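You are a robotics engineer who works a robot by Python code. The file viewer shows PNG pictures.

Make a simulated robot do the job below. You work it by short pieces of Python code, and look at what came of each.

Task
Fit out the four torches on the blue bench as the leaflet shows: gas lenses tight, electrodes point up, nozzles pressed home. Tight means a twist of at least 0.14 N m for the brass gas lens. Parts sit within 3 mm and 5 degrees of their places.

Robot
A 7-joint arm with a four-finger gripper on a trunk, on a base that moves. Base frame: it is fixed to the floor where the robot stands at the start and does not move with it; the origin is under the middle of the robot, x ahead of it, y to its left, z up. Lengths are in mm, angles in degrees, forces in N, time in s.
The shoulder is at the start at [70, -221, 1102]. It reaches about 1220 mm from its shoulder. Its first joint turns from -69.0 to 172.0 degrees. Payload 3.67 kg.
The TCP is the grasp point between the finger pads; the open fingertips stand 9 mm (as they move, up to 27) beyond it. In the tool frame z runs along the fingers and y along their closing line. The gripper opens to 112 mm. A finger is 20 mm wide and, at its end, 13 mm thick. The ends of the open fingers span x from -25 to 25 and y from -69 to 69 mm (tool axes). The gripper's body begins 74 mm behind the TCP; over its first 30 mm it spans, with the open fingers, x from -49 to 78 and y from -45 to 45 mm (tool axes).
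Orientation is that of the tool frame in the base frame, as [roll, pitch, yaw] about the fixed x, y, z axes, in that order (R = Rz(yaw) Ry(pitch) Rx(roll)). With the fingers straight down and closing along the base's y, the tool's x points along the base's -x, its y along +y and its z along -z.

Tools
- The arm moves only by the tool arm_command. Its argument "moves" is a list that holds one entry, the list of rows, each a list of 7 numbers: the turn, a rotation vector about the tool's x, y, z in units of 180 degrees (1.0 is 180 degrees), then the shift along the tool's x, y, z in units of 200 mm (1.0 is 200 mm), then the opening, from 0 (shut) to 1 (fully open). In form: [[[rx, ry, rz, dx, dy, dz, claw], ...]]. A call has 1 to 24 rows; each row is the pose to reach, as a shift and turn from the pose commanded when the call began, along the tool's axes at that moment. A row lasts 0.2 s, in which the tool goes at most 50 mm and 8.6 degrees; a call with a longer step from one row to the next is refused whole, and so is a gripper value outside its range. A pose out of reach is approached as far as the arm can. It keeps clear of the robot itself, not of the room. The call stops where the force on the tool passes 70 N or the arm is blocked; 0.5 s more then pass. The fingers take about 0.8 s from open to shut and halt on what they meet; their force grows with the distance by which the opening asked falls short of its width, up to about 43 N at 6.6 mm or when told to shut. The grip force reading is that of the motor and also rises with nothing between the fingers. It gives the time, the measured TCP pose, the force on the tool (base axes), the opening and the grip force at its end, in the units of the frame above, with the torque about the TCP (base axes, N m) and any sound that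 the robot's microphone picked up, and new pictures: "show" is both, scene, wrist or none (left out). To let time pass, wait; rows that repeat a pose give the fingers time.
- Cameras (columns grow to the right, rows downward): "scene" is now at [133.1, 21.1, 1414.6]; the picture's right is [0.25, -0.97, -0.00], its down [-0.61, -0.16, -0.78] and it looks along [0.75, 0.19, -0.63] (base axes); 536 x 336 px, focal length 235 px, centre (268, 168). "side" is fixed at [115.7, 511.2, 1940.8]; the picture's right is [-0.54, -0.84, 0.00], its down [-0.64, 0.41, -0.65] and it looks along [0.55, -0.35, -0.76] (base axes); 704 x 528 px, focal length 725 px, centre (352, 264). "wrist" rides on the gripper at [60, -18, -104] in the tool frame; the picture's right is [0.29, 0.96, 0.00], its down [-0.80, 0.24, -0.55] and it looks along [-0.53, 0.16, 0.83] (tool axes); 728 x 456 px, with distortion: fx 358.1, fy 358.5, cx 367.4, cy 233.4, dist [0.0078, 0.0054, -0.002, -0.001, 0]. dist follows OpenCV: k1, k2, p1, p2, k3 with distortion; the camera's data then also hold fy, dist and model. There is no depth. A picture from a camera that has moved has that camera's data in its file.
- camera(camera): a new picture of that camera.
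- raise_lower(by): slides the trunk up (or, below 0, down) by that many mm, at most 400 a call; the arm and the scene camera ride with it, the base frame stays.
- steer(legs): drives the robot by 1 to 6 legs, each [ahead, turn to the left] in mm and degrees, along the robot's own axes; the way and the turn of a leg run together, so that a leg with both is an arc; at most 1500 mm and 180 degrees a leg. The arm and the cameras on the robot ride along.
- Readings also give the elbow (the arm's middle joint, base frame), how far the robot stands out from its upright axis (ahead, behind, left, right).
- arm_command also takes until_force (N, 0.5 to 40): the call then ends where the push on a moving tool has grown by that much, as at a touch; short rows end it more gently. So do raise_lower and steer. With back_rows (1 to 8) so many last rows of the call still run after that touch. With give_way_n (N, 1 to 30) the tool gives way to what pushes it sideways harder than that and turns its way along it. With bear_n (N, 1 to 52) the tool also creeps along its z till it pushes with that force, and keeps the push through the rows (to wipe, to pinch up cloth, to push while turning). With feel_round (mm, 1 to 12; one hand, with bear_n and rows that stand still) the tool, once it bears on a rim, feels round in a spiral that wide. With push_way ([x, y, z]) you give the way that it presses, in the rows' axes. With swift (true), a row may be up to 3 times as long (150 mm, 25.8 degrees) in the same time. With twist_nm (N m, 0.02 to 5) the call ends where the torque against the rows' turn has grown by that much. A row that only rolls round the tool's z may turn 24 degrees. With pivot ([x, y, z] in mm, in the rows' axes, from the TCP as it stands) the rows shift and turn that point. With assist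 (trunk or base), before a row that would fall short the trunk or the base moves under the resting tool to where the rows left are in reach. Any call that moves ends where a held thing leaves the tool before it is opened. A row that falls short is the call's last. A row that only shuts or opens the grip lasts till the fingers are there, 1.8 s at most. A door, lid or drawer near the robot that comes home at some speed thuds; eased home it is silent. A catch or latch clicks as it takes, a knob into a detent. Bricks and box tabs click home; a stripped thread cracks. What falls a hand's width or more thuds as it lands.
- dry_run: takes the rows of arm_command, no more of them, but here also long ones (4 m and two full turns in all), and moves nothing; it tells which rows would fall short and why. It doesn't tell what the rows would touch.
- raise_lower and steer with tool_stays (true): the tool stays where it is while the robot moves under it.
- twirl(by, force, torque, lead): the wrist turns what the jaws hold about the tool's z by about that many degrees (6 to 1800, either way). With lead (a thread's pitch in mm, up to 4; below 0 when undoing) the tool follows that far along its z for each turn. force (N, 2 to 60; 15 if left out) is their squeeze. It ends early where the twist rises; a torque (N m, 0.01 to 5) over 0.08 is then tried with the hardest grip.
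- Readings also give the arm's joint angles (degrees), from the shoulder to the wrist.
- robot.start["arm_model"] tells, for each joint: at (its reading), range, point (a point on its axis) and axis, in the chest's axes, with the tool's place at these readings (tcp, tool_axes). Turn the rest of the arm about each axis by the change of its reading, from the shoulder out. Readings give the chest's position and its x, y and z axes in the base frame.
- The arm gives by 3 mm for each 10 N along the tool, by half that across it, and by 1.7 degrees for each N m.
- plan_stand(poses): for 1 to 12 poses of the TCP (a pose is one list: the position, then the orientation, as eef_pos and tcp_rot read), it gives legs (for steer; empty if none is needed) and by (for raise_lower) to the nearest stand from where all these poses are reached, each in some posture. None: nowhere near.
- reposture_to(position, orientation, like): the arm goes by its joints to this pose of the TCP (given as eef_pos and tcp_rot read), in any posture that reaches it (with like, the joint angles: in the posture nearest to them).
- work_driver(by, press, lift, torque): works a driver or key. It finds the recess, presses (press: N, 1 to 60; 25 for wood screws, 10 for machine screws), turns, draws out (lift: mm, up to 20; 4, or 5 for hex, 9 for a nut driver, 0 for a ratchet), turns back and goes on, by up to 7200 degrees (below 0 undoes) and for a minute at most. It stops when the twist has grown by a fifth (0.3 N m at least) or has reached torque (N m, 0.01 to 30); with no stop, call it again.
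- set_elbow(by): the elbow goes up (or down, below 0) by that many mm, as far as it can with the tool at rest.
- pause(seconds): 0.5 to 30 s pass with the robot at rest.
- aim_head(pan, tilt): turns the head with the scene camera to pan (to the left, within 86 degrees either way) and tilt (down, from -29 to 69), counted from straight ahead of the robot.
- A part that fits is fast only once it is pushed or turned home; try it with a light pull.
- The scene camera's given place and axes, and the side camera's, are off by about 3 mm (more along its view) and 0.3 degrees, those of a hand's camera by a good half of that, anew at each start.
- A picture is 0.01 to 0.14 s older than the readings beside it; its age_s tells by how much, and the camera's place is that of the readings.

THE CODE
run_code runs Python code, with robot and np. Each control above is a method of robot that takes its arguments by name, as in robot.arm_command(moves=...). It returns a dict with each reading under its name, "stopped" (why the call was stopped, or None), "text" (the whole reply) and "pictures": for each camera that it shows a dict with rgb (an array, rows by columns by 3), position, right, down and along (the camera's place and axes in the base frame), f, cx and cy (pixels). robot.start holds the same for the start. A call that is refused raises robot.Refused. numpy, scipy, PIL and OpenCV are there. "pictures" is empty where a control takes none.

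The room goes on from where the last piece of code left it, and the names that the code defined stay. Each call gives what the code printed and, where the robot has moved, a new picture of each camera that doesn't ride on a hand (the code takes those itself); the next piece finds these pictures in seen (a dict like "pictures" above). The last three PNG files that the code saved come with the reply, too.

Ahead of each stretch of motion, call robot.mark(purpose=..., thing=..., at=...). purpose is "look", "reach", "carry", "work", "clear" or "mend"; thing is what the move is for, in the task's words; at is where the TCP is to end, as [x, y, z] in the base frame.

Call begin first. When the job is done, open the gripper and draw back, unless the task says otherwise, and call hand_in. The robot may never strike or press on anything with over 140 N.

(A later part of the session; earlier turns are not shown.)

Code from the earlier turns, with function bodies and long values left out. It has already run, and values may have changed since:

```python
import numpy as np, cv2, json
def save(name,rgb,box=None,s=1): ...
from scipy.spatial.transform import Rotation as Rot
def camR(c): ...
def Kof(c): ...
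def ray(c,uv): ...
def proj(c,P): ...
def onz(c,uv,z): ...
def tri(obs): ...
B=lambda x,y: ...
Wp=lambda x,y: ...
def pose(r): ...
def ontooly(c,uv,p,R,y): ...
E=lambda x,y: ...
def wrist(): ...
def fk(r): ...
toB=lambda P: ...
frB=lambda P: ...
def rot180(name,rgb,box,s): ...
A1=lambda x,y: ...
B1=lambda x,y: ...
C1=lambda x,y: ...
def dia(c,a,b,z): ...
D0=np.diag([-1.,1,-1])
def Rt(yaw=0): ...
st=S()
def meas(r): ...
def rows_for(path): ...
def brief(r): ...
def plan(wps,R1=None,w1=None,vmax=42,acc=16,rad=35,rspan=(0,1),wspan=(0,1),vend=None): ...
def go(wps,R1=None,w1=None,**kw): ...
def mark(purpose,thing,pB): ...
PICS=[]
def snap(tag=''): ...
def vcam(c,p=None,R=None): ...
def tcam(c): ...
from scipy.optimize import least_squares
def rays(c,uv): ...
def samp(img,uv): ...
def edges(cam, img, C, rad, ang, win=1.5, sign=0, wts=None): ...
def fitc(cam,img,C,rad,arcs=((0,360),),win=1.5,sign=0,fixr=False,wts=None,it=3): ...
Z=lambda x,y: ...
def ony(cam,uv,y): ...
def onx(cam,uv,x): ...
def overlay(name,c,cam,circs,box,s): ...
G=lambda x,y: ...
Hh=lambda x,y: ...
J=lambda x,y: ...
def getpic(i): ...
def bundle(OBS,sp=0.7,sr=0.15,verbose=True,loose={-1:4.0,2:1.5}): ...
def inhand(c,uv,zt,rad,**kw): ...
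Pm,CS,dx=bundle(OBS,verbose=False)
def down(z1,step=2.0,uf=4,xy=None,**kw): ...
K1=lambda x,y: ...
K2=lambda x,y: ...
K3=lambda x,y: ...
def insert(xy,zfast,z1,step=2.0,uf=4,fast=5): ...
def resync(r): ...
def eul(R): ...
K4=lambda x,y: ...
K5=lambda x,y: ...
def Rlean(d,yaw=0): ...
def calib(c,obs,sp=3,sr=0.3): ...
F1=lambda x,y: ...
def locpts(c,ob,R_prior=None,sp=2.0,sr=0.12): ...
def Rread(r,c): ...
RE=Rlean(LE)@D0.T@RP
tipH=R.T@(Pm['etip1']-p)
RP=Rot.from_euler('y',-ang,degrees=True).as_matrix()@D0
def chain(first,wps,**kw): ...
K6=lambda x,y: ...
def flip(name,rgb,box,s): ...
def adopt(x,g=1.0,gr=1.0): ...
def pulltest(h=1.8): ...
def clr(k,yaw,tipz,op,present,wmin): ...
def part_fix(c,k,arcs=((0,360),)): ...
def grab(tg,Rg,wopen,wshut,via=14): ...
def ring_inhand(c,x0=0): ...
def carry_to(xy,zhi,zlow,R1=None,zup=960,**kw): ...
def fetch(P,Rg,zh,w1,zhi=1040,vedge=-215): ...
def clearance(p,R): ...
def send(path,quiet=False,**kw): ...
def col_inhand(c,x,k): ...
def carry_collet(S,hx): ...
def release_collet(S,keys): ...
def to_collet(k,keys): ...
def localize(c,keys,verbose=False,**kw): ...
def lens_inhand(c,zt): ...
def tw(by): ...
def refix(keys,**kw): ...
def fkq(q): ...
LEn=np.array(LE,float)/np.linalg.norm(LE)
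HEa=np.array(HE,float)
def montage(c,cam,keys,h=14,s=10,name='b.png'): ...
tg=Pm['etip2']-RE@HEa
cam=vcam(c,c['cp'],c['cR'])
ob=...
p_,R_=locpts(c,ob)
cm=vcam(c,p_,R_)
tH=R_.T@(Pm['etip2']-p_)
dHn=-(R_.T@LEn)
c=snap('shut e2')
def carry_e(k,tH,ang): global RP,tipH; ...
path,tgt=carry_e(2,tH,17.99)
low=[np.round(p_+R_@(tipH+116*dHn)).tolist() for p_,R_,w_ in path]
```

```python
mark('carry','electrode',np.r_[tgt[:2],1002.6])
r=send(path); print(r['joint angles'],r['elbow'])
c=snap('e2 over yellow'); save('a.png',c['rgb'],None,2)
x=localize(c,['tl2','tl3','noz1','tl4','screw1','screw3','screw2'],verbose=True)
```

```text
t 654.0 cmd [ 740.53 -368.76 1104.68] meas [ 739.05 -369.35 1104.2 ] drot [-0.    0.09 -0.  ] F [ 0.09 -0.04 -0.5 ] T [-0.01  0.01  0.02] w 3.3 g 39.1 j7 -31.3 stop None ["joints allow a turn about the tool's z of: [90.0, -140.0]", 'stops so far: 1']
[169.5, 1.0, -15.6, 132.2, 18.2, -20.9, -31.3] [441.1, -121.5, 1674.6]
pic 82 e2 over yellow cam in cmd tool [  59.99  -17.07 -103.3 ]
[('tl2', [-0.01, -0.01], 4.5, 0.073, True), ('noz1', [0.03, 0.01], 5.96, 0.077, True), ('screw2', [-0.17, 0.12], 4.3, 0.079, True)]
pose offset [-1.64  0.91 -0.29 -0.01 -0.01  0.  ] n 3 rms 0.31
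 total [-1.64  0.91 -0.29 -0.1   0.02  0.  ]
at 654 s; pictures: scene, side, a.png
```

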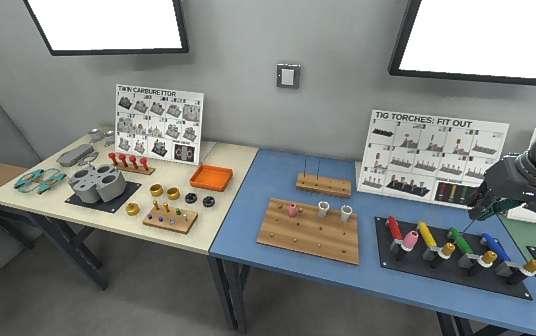

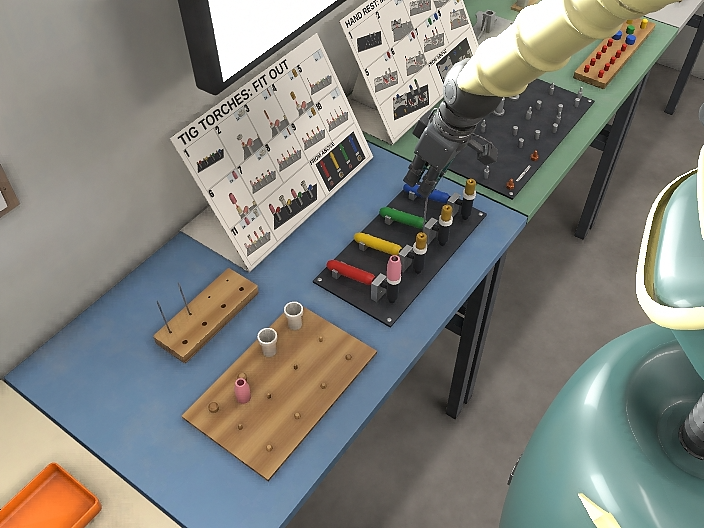

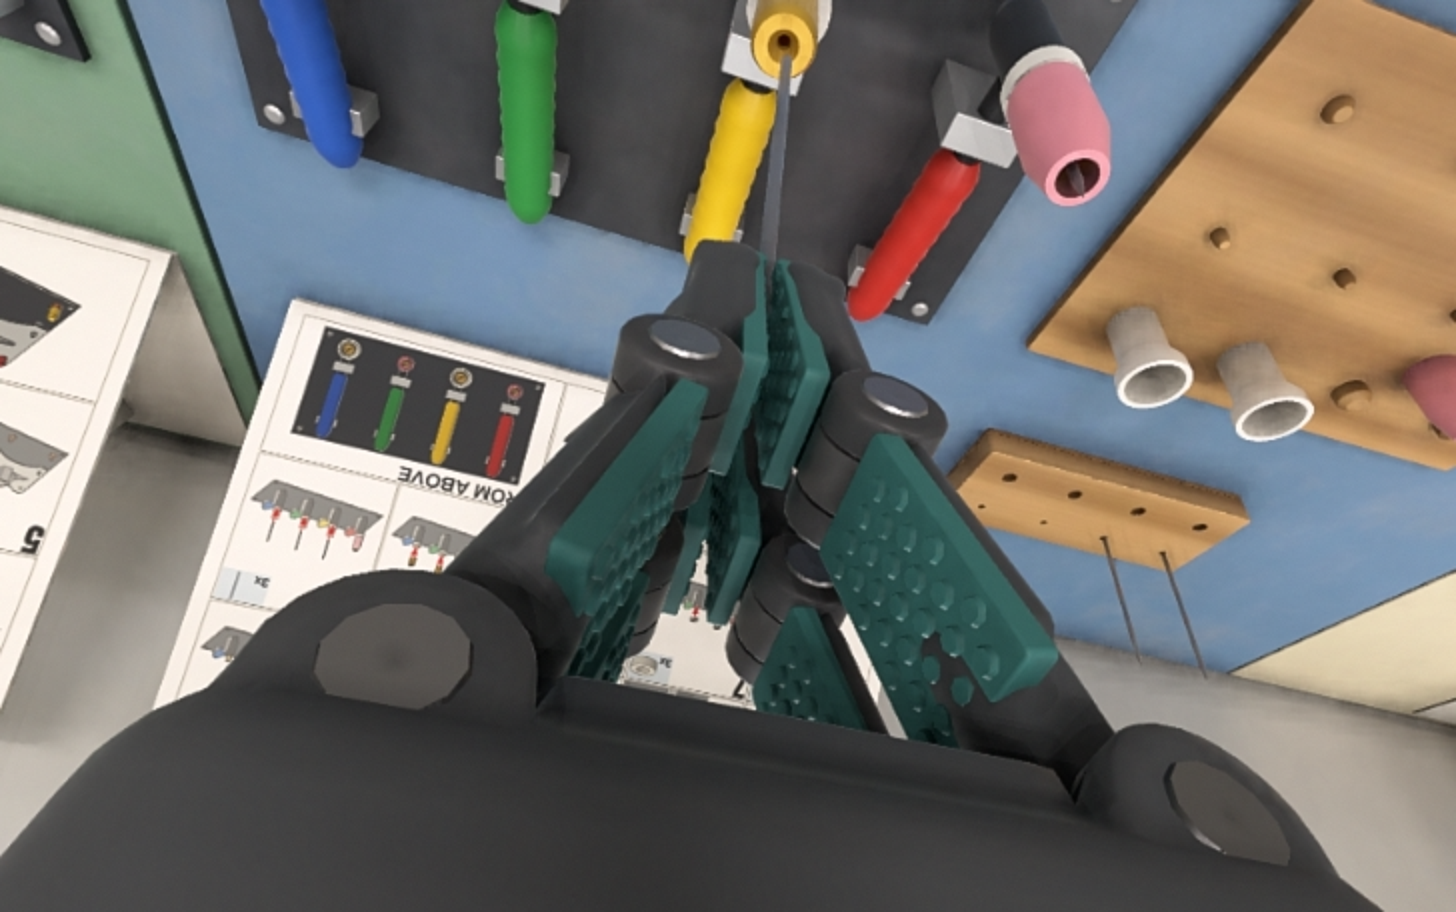

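```python
cam=c['fit']; pF=c['cp']+x[:3]; RF=Rot.from_rotvec(x[3:],degrees=True).as_matrix()@c['cR0']
endW=pF+RF@(tipH+116*dHn); midW=pF+RF@(tipH+40*dHn)
print('end predicted',endW,'mid',midW)
montage(c,cam,[endW,midW,'tl2'],h=14,s=12)
```

```text
end predicted [ 728.44 -368.03  975.72] mid [ 728.46 -367.93 1051.72]
[ 728.44 -368.03  975.72] [392.41  30.03] crop origin 378 16 cross at 179 174
[ 728.46 -367.93 1051.72] [384.71 108.72] crop origin 371 95 cross at 171 171
tl2 [391.19  23.06] crop origin 377 9 cross at 176 175
at 654 s; pictures: b.png
```

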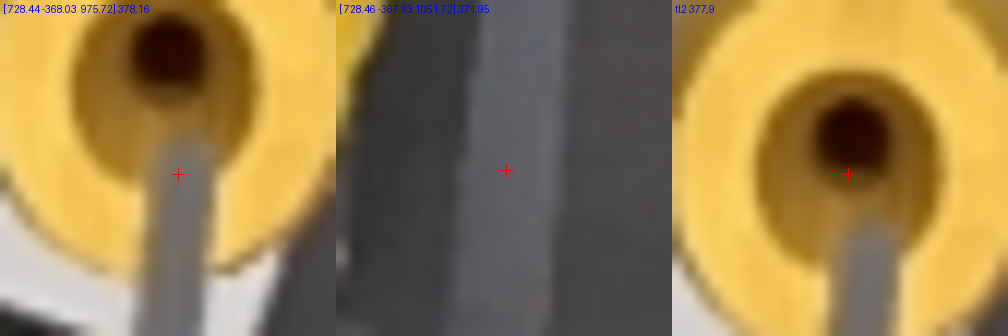

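```python
st.p=st.p+x[:3]*np.array([0.9,0.9,0.8]); xy=tgt[:2]+np.array([0.3,0.0])
d=robot.dry_run(moves=[rows_for([(np.r_[xy,z],st.R,0) for z in (1090,1060,1030,1000)])]); print(d['text'])
mark('work','electrode',np.r_[xy,1002.6])
r=insert(xy,1094,1031,step=3,uf=5,fast=5); print(r['joint angles'])
c=snap('e2 half in'); save('a.png',c['rgb'],None,2)
x=localize(c,['tl3','noz1','tl4','screw1','screw3','screw2','screw4'],verbose=True)
```

```text
every row is in reach
t 659.2 cmd [ 740.83 -368.76 1031.  ] meas [ 743.05 -368.44 1031.2 ] drot [0.1  0.09 0.03] F [-0.06 -1.26 -0.6 ] T [ 0.02 -0.02  0.02] w 3.3 g 39.4 j7 -32.0 stop None ["joints allow a turn about the tool's z of: [140.0, -230.0]", 'stops so far: 1']
[162.4, 5.8, -13.5, 134.1, 17.9, -10.5, -32.0]
pic 83 e2 half in cam in cmd tool [  57.52  -16.75 -103.84]
[('tl3', [0.01, -0.02], 4.53, 0.079, True), ('noz1', [-0.04, 0.02], 6.01, 0.072, True), ('screw1', [0.55, 0.02], 4.33, 0.075, True), ('screw2', [0.56, -0.59], 5.15, 0.298, False), ('screw4', [-0.3, 0.29], 4.47, 0.081, True)]
pose offset [ 0.74 -0.41  0.16 -0.02  0.08  0.03] n 4 rms 0.68
 total [ 0.74 -0.41  0.16 -0.07  0.1   0.04]
at 659 s; pictures: scene, side, a.png
```

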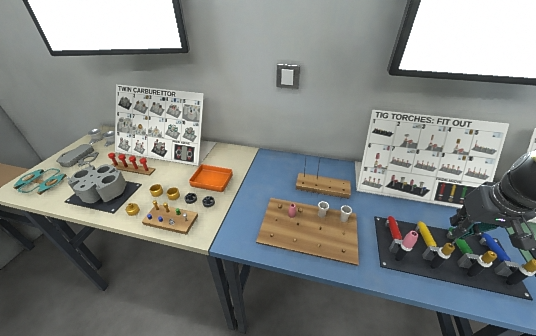

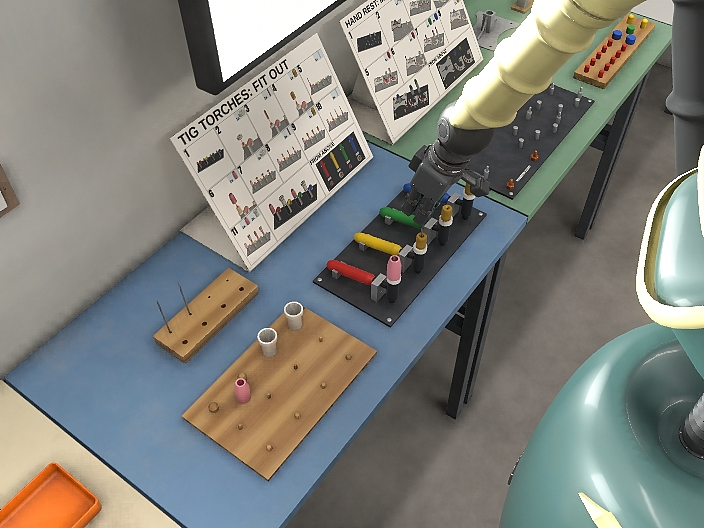

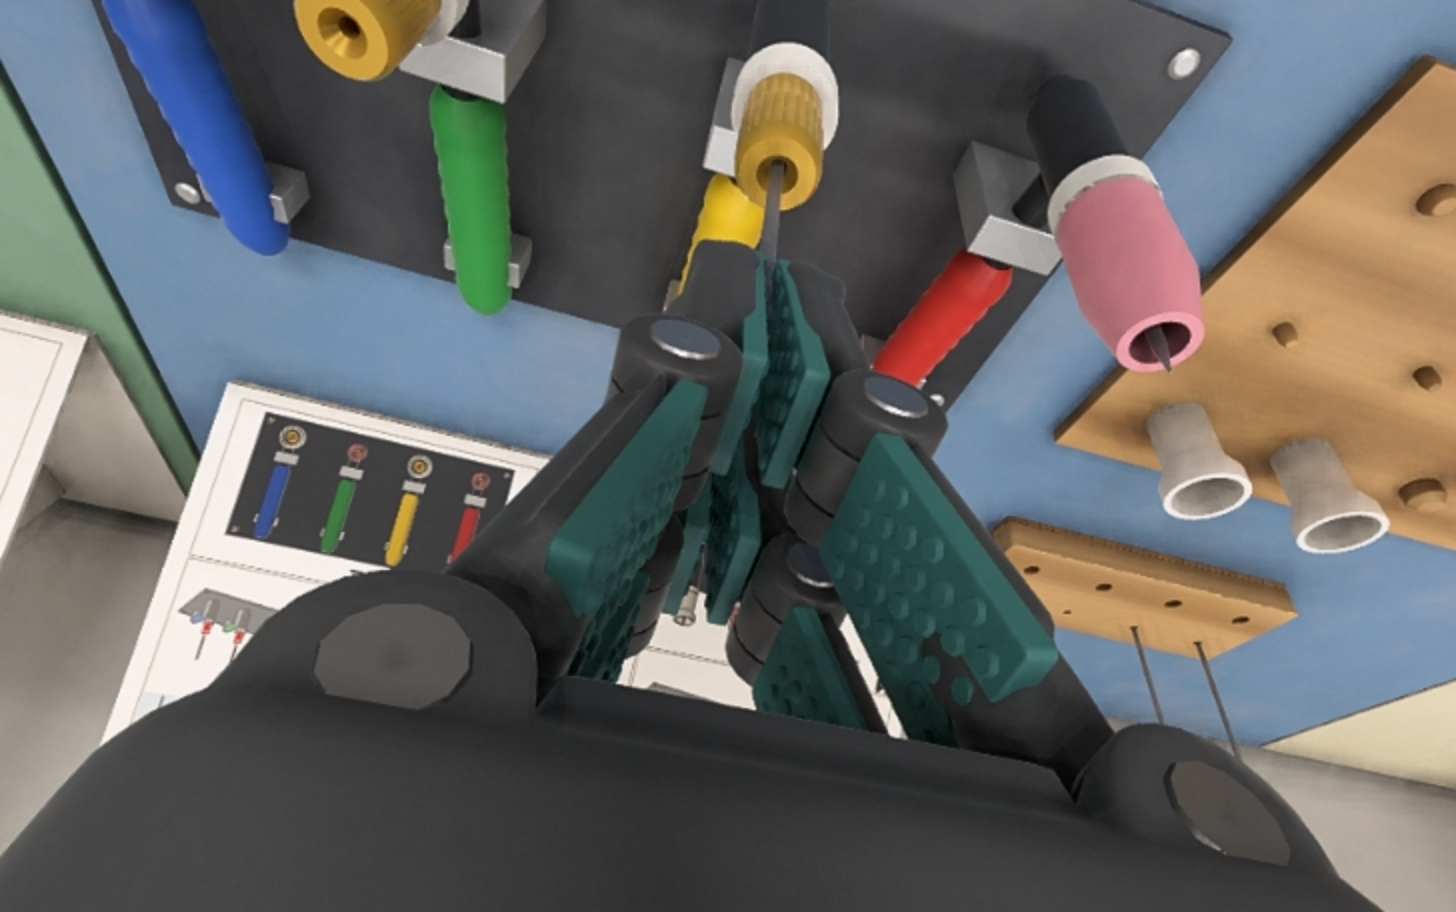

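```python
st.p=st.p+x[:3]*0.8
r=insert(xy,1100,1000.8,step=2.0,uf=6); print(r['text'])
c=snap('e2 in'); save('a.png',c['rgb'],None,2)
x=localize(c,['tl3','noz1','tl4','screw1','screw3','screw2','screw4'],verbose=True); print(c['cp']+x[:3])
```

```text
t 662.8 cmd [ 740.83 -368.76 1004.4 ] meas [ 741.94 -369.08 1004.4 ] drot [0.1  0.09 0.03] F [0.24 0.34 0.5 ] T [ 0.04 -0.03  0.  ] w 3.3 g 38.9 j7 -32.3 stop stopped in row 16: the force on the tool changed by as much as was asked; the commanded pose now lies on the row's line, as far along as the tool got ["joints allow a turn about the tool's z of: [170.0, -230.0]", 'stops so far: 1', "stopped in row 16: the force on the tool changed by as much as was asked; the commanded pose now lies on the row's line, as far along as the tool got"]
clock: 662.8
eef_pos: [825.2, -75.8, 1004.4]
tcp_rot: [179.9, 17.9, -158.8]
contact_force: [0.1, 0.4, 0.5]
wrist_torque: [0.05, -0.01, 0.0]
width: 3.3
grasp_force: 38.9
joint angles: [159.6, 7.6, -12.8, 134.5, 17.7, -6.8, -32.3]
elbow: [536.1, -145.0, 1638.3]
joints allow a turn about the tool's z of: [170.0, -230.0]
trunk travel left (down, up): [-617.0, 223.0]
robot x, y, heading: [166.3, 29.9, 21.1]
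stands out: [608.0, 280.0, 300.0, 401.0]
chest position: [166.9, 30.0, 1169.0]
chest axes: [[0.9321, 0.3621, -0.0001], [-0.3621, 0.9321, 0.0003], [0.0002, -0.0002, 1.0]]
head pan, tilt: [14.4, 39.1]
stops so far: 1
stopped in row 16: the force on the tool changed by as much as was asked; the commanded pose now lies on the row's line, as far along as the tool got
pic 84 e2 in cam in cmd tool [  58.06  -16.81 -104.33]
[('tl3', [0.01, -0.02], 4.55, 0.002, True), ('noz1', [-0.03, 0.01], 5.99, 0.013, True), ('screw1', [0.53, 0.13], 4.28, 0.079, True), ('screw2', [-0.05, 1.08], 3.56, 0.213, False), ('screw4', [-0.42, 0.35], 4.37, 0.108, True)]
pose offset [ 0.59  0.15 -0.32 -0.04  0.06  0.05] n 4 rms 0.68
 total [ 0.59  0.15 -0.32 -0.09  0.08  0.04]
[ 741.42 -368.61 1004.08]
at 663 s; pictures: scene, side, a.png
```

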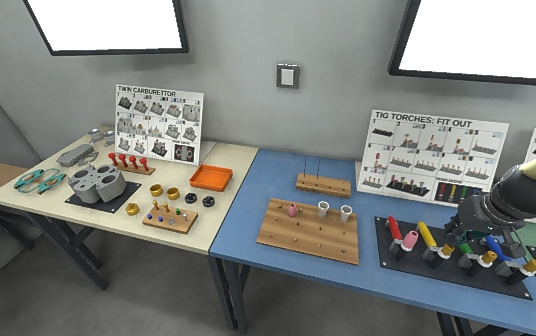

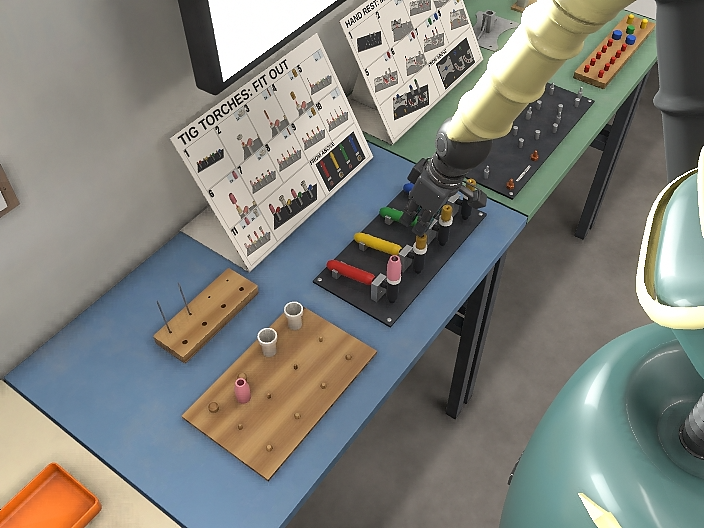

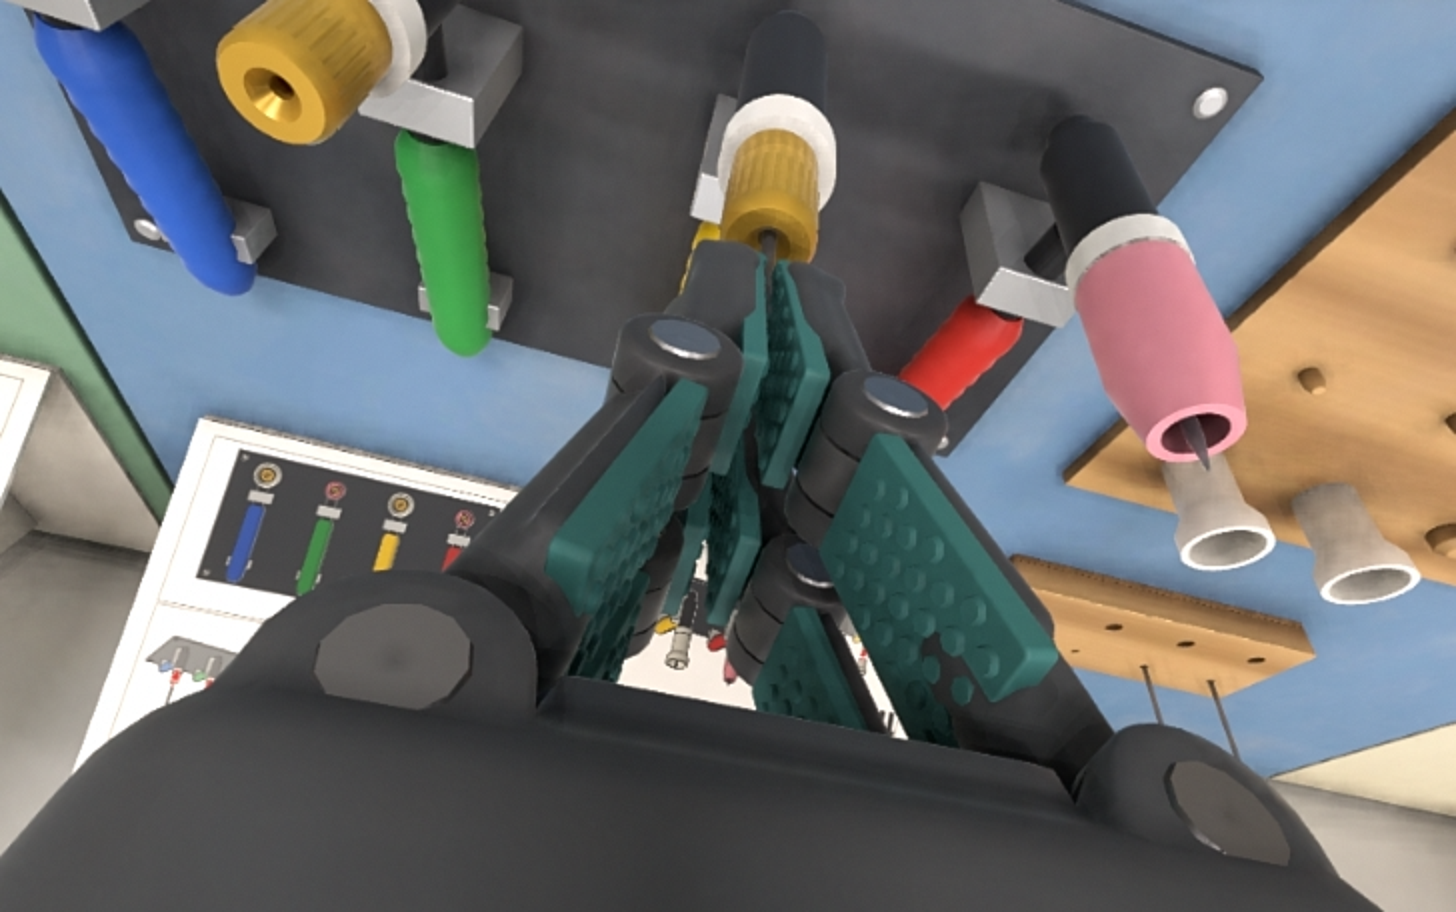

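```python
st.p=c['cp']+x[:3]*0.8
mark('clear','electrode',st.p+[0,0,45])
r=send([(st.p,st.R,22)])
c=snap('e2 released'); save('b.png',c['rgb'],(250,0,640,300),3)
def to_electrode(k):
    tg=Pm['etip%d'%k]-RE@HEa; hv=tg+LEn*34
    mark('reach','electrode',tg)
    p=st.p.copy()
    path=plan([[p[0],p[1],1058],[890,-150,1062],hv+[-8,-4,28],hv],R1=RE,w1=22,rad=26,acc=14,rspan=(0.15,0.75))
    print(len(path),min(clearance(p_,R_)[0] for p_,R_,w_ in path))
    r=send(path); print(r['joint angles'],r['elbow'])
to_electrode(3)
c=snap('hover e3'); save('a.png',c['rgb'],None,2)
cam=vcam(c,c['cp'],c['cR']); montage(c,cam,['etip3','etip4','eh2','eh3','eh4'],h=14,s=12,name='c.png')
```

```text
t 663.4 cmd [ 741.31 -368.64 1004.14] meas [ 741.77 -368.69 1004.  ] drot [ 0.19  0.09 -0.04] F [-0.64  0.57  0.4 ] T [-0.01  0.01  0.  ] w 21.8 g 0.1 j7 -32.2 stop None ['mean force: [0.19, 0.26, 0.39]', "joints allow a turn about the tool's z of: [170.0, -230.0]", 'stops so far: 1']
pic 85 e2 released cam in cmd tool [  58.63  -16.58 -104.37]
15 104.41421218888709
t 668.4 cmd [1021.36  -21.73 1012.79] meas [1022.72  -23.21 1014.7 ] drot [ 0.03 -0.03 -0.06] F [ 0.39 -0.37  0.1 ] T [ 0.01 -0.05  0.01] w 21.8 g 0.0 j7 37.8 stop None ["joints allow a turn about the tool's z of: [50.0, -230.0]", 'stops so far: 1']
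[136.8, -7.2, 19.0, 89.4, -26.6, -34.8, 37.8] [635.5, 57.0, 1518.4]
pic 86 hover e3 cam in cmd tool [  58.22  -17.73 -104.94]
etip3 [384.08 117.29] crop origin 370 103 cross at 175 177
etip4 [497.03 153.78] crop origin 483 140 cross at 174 171
eh2 [305.32 -16.85] crop origin 291 -31 cross at 178 176
eh3 [392.04  15.95] crop origin 378 2 cross at 174 173
eh4 [473.17  46.17] crop origin 459 32 cross at 176 176
at 668 s; pictures: scene, side, b.png, a.png, c.png
```

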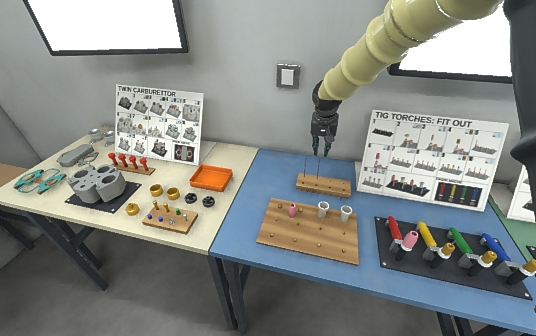

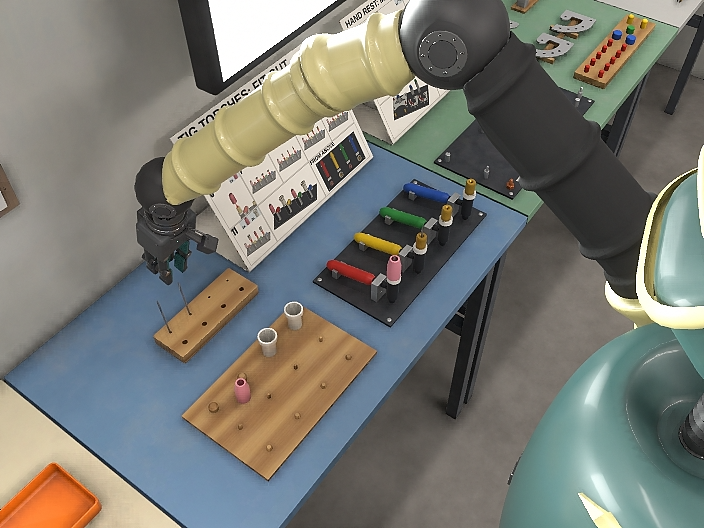

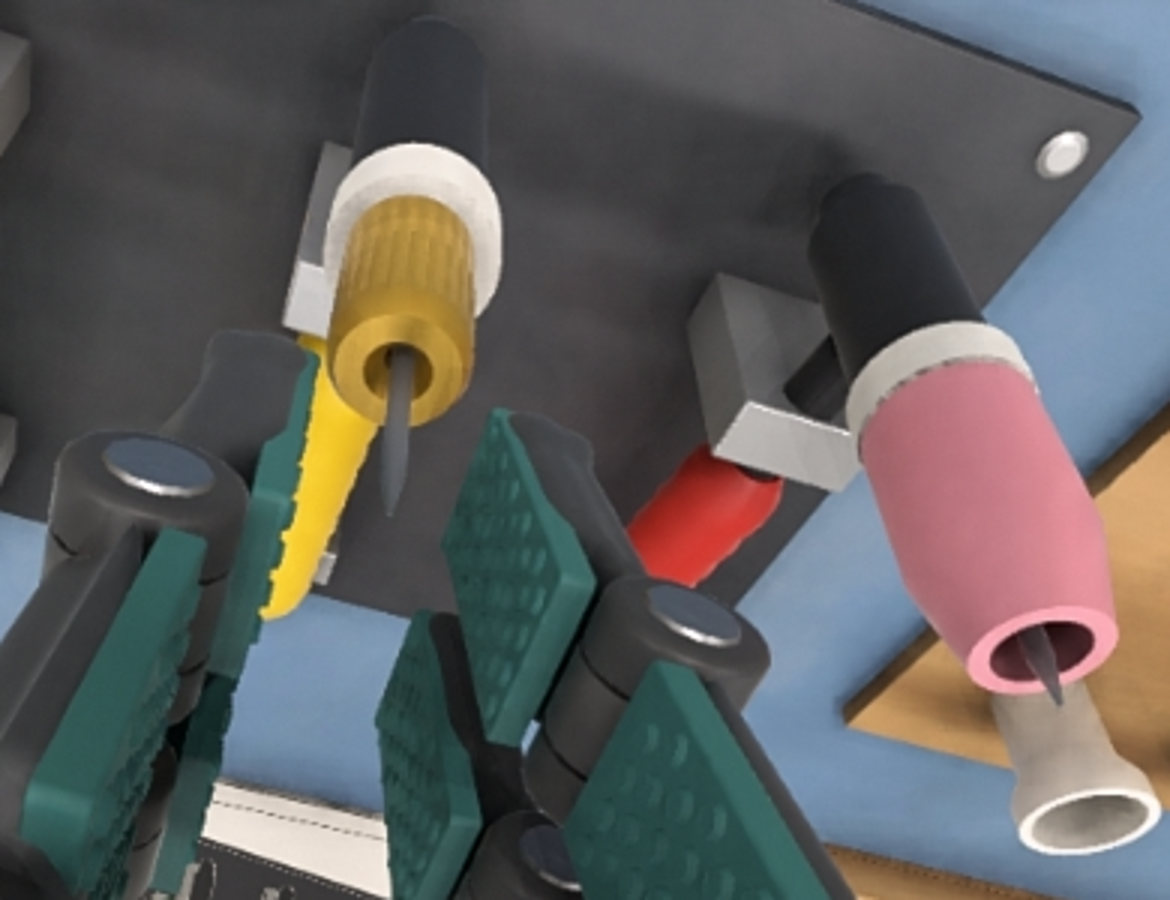

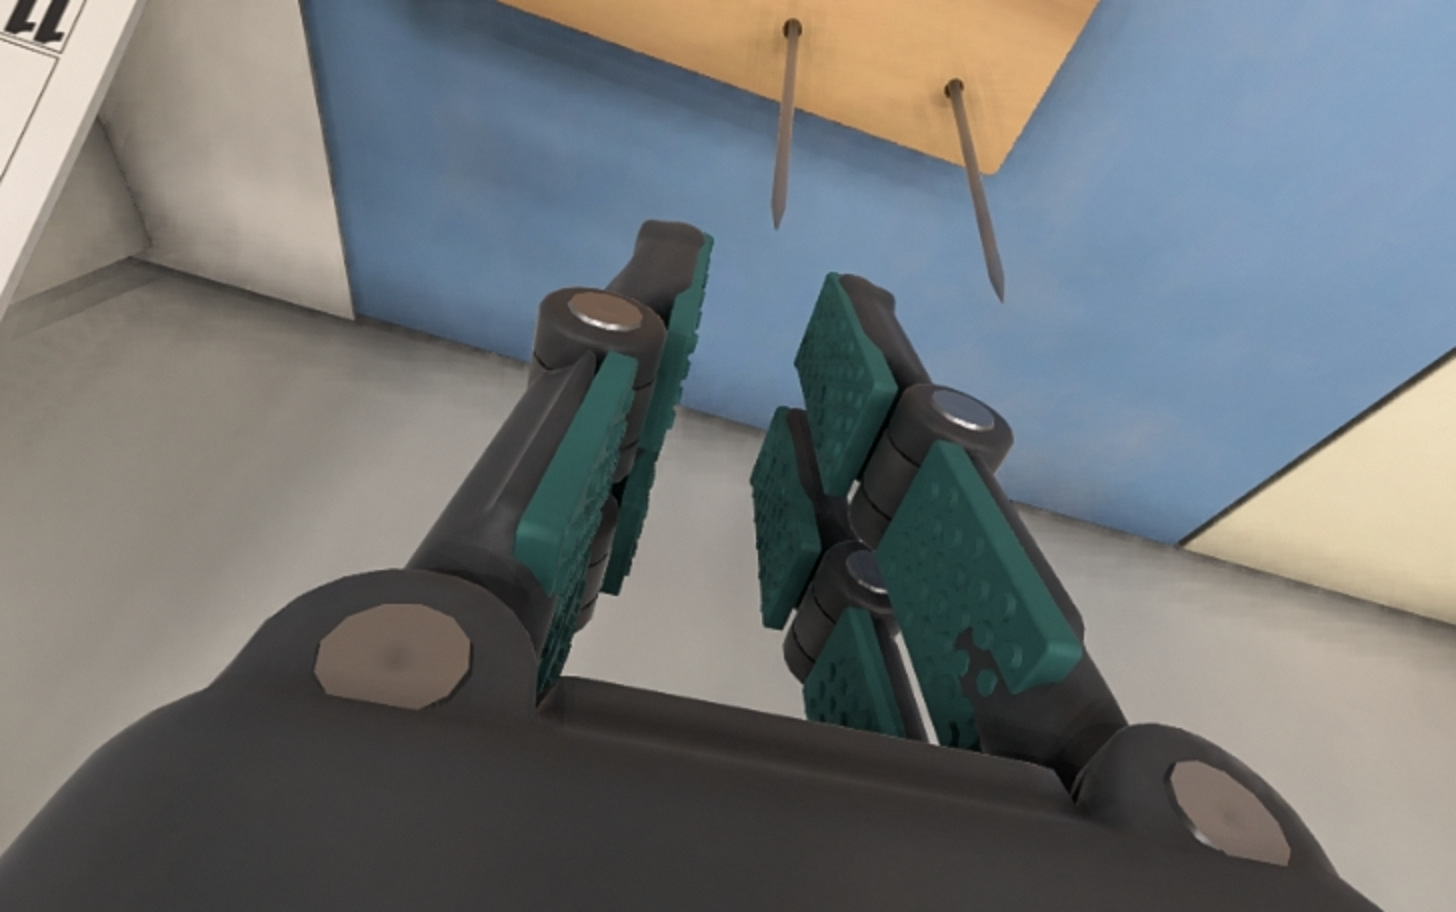

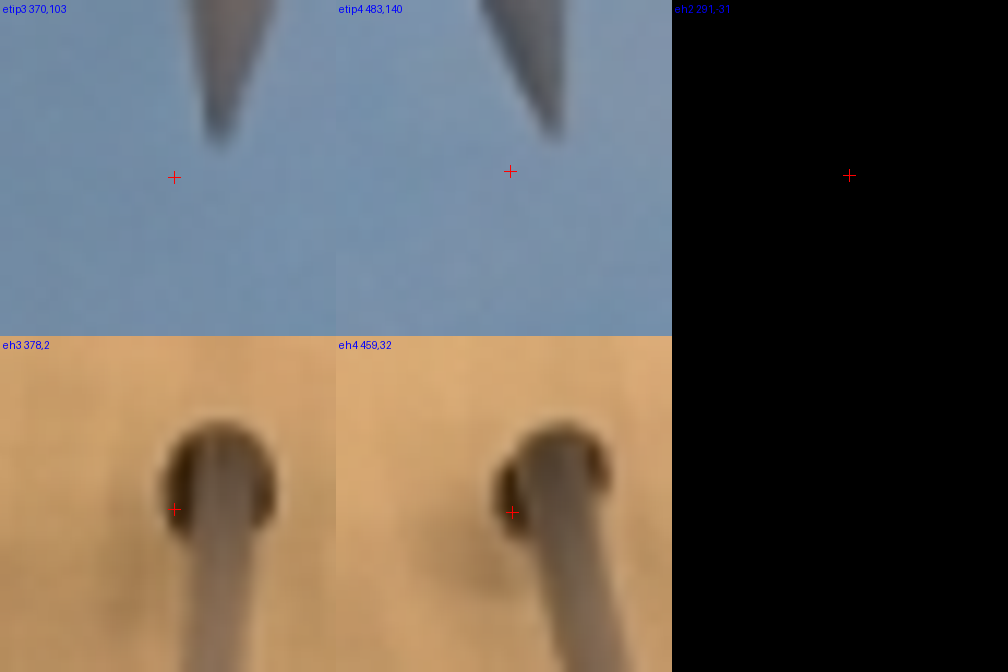

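```python
def tipz(c,xy,uv):
    cam=c['fit']; f=lambda z:proj(cam,np.r_[xy[:2],z[0]])-np.array(uv)
    s=least_squares(f,[990.]); return s.x[0].round(2),s.fun.round(2)
c85=PICS[85]; c85['cR0']=c85['cR']; localize(c85,['tl3','noz1','screw1','screw4'])
print('yellow tip z',tipz(c85,Pm['stub2'],(379.5,171.8)),'red',tipz(c85,Pm['stub1'],(250+1061/3-.5,707/3-.5)))
ob=[('etip3',(387.8,115.0)),('etip4',(500.7,151.3)),('eh3',(395.8,13.8)),('eh4',(476.5,43.7))]
p_,R_=locpts(c,ob); print(p_,eul(R_),st.p)
st.p=st.p+0.85*(p_-c['cp'])
tg=Pm['etip3']-RE@HEa
mark('reach','electrode',tg)
r=go([tg],R1=RE,w1=18,acc=9)
c=snap('at e3'); save('a.png',c['rgb'],None,2)
cam=vcam(c,c['cp'],c['cR']); montage(c,cam,['etip3','etip4','eh2','eh3','eh4','colh4'],h=14,s=12)
```

```text
pose offset [ 0.01  0.3  -0.46  0.03  0.11  0.01] n 4 rms 0.74
 total [ 0.01  0.3  -0.46  0.03  0.11  0.01]
yellow tip z (np.float64(990.7), array([-1.68, -0.17])) red (np.float64(991.38), array([ 0.78, -0.33]))
offset [ 0.86 -1.15  1.02 -0.1  -0.18 -0.05] rms 0.76
[1022.22  -22.88 1013.8 ] [ -2.34 -16.85   0.65] [1021.36  -21.73 1012.79]
t 669.6 cmd [1020.58  -23.    978.82] meas [1020.99  -22.97  978.4 ] drot [ 0.03 -0.03 -0.06] F [ 0.13  0.06 -0.6 ] T [0.   0.03 0.  ] w 18.5 g 0.1 j7 38.6 stop None ["joints allow a turn about the tool's z of: [50.0, -240.0]", 'stops so far: 1']
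pic 87 at e3 cam in cmd tool [  59.49  -16.46 -104.4 ]
etip3 [378.5  174.81] crop origin 364 161 cross at 180 172
etip4 [510.29 214.21] crop origin 496 200 cross at 177 176
eh2 [291.89   7.59] crop origin 278 -6 cross at 173 169
eh3 [389.2   43.16] crop origin 375 29 cross at 176 176
eh4 [479.51  75.68] crop origin 466 62 cross at 168 170
colh4 [521.62  -1.48] crop origin 508 -15 cross at 169 168
at 670 s; pictures: scene, side, a.png, b.png
```

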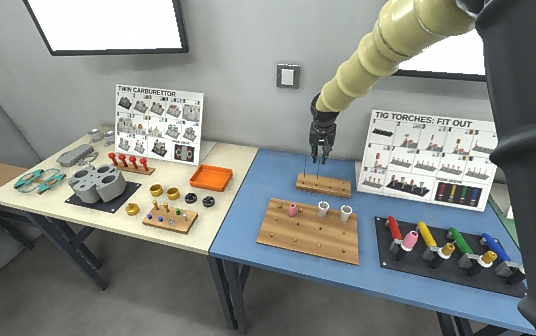

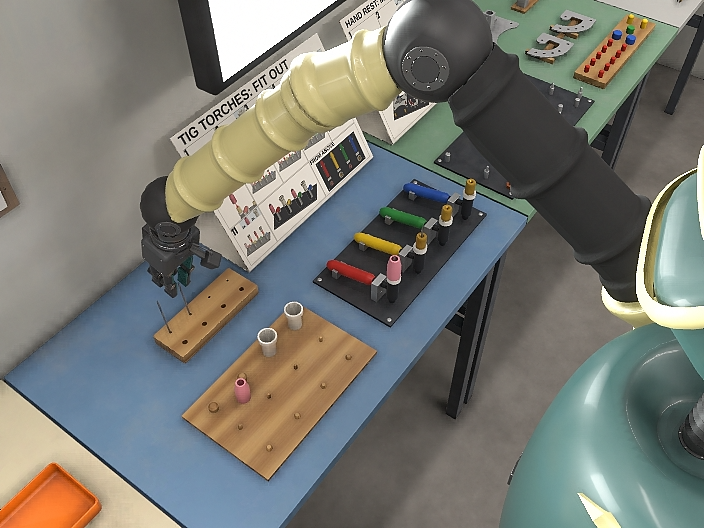

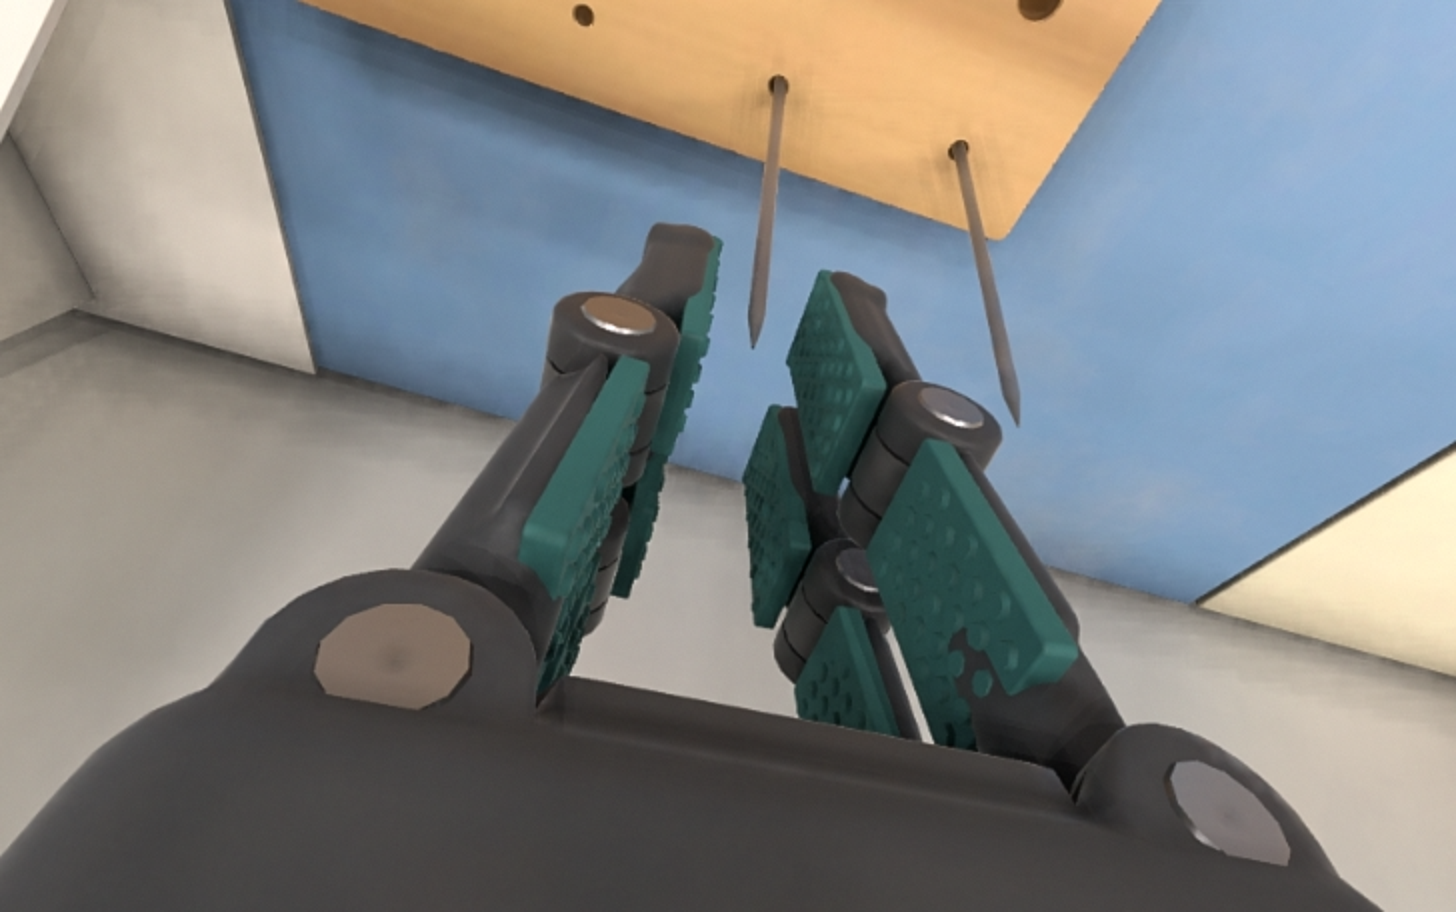

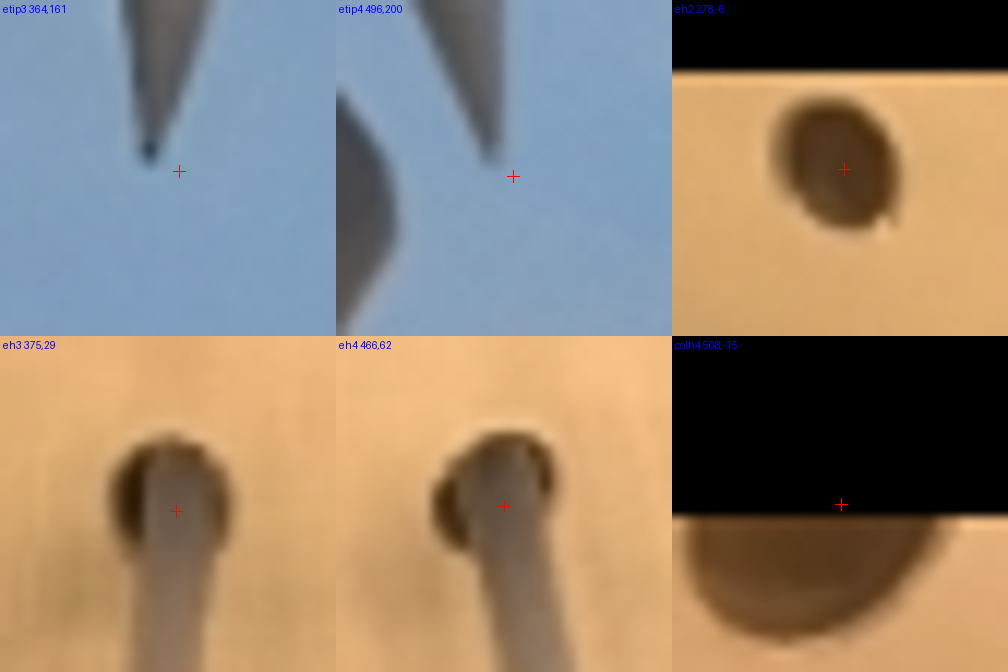

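```python
ob=[('etip3',(375.9,174.25)),('etip4',(508.6,213.25)),('eh2',(291.2,7.1)),('eh3',(388.7,42.3)),('eh4',(478.7,74.7))]
p_,R_=locpts(c,ob); print(p_,eul(R_),st.p)
tH=R_.T@(Pm['etip3']-p_); dHn=-(R_.T@LEn); ang=np.degrees(np.arctan2(dHn[0],dHn[2])); print('tip in tool',tH,'dir',dHn,ang)
r=send([(st.p,st.R,0)])
path,tgt=carry_e(3,tH,ang)
print(len(path),min(clearance(p_,R_)[0] for p_,R_,w_ in path))
print([np.round(p_+R_@(tipH+116*dHn)).tolist() for p_,R_,w_ in path])
d=robot.dry_run(moves=[rows_for(path)]); print(d['text'])
```

```text
offset [-0.11  0.68  0.26 -0.1  -0.11 -0.1 ] rms 0.76
[1020.47  -22.32  979.08] [ -2.34 -16.78   0.6 ] [1020.58  -23.    978.82]
tip in tool [13.99 -0.67  8.28] dir [0.31 0.   0.95] 18.10481250248816
t 670.4 cmd [1020.58  -23.    978.82] meas [1021.23  -23.17  978.1 ] drot [ 0.03 -0.03 -0.06] F [ 0.06 -0.67 -1.  ] T [0.01 0.01 0.03] w 3.3 g 38.8 j7 38.6 stop None ['mean force: [-0.01, 0.03, -0.1]', "joints allow a turn about the tool's z of: [50.0, -240.0]", 'stops so far: 1']
19 102.56100439978489
[[1007.0, -27.0, 859.0], [1007.0, -27.0, 871.0], [1007.0, -26.0, 885.0], [1007.0, -26.0, 901.0], [989.0, -42.0, 918.0], [959.0, -69.0, 927.0], [929.0, -95.0, 935.0], [900.0, -123.0, 943.0], [879.0, -156.0, 951.0], [865.0, -194.0, 957.0], [851.0, -231.0, 963.0], [837.0, -269.0, 970.0], [823.0, -307.0, 976.0], [809.0, -345.0, 980.0], [795.0, -384.0, 981.0], [780.0, -423.0, 981.0], [761.0, -449.0, 980.0], [741.0, -457.0, 978.0], [730.0, -459.0, 976.0]]
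every row is in reach
at 670 s; pictures: scene, side
```

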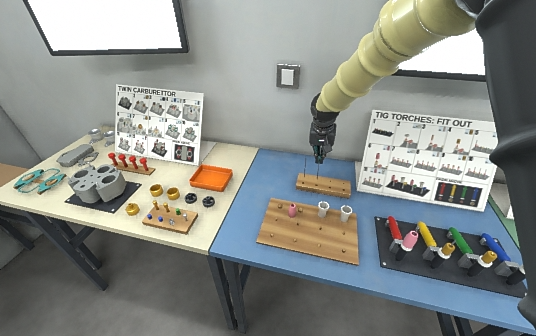

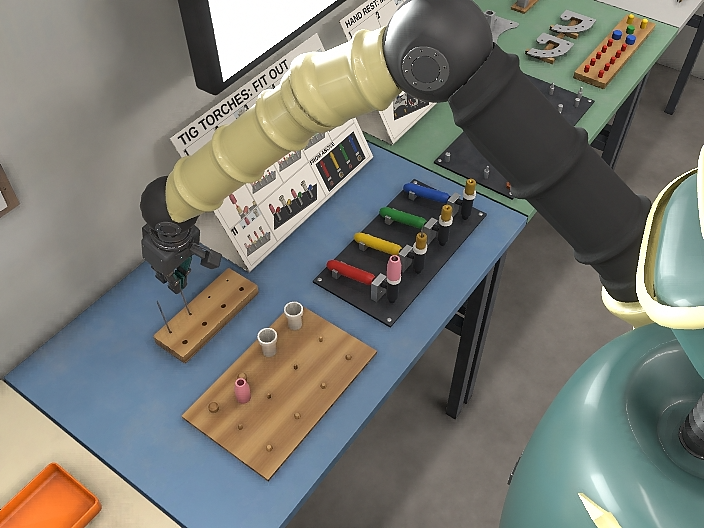

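```python
mark('carry','electrode',np.r_[tgt[:2],1002.6])
r=send(path); print(r['joint angles'],r['elbow'])
c=snap('e3 over green'); save('a.png',c['rgb'],None,2)
x=localize(c,['tl3','noz1','tl4','screw1','screw3','screw2','screw4'],verbose=True)
cam=c['fit']; pF=c['cp']+x[:3]; RF=Rot.from_rotvec(x[3:],degrees=True).as_matrix()@c['cR0']
endW=pF+RF@(tipH+116*dHn); midW=pF+RF@(tipH+40*dHn)
print('end predicted',endW,'mid',midW)
montage(c,cam,[endW,midW,'tl3'],h=14,s=12)
```

```text
t 674.8 cmd [ 741.13 -458.9  1104.22] meas [ 739.32 -458.81 1103.6 ] drot [ 0.09 -0.1  -0.07] F [ 0.19 -0.07 -0.7 ] T [ 0.05 -0.02  0.  ] w 3.3 g 38.7 j7 -32.0 stop None ["joints allow a turn about the tool's z of: [140.0, -140.0]", 'stops so far: 1']
[169.7, 9.1, -22.8, 128.4, 8.5, -22.1, -32.0] [463.2, -195.7, 1665.5]
pic 88 e3 over green cam in cmd tool [  60.49  -17.02 -104.13]
[('tl3', [0.07, -0.05], 4.53, 0.002, True), ('noz1', [-0.1, -0.02], 5.98, 0.078, True), ('screw1', [0.39, 0.09], 4.26, 0.078, True), ('screw2', [-0.05, 0.01], 4.4, 0.079, True), ('screw4', [-0.48, 0.21], 4.34, 0.079, True)]
pose offset [-1.59  0.85 -0.02  0.01  0.05 -0.06] n 5 rms 0.55
 total [-1.59  0.85 -0.02 -0.02 -0.01 -0.16]
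end predicted [ 728.84 -457.86  975.98] mid [ 728.82 -457.97 1051.98]
[ 728.84 -457.86  975.98] [392.99  29.44] crop origin 379 15 cross at 174 179
[ 728.82 -457.97 1051.98] [385.08 108.57] crop origin 371 95 cross at 175 169
tl3 [391.3   21.85] crop origin 377 8 cross at 178 172
at 675 s; pictures: scene, side, a.png, b.png
```

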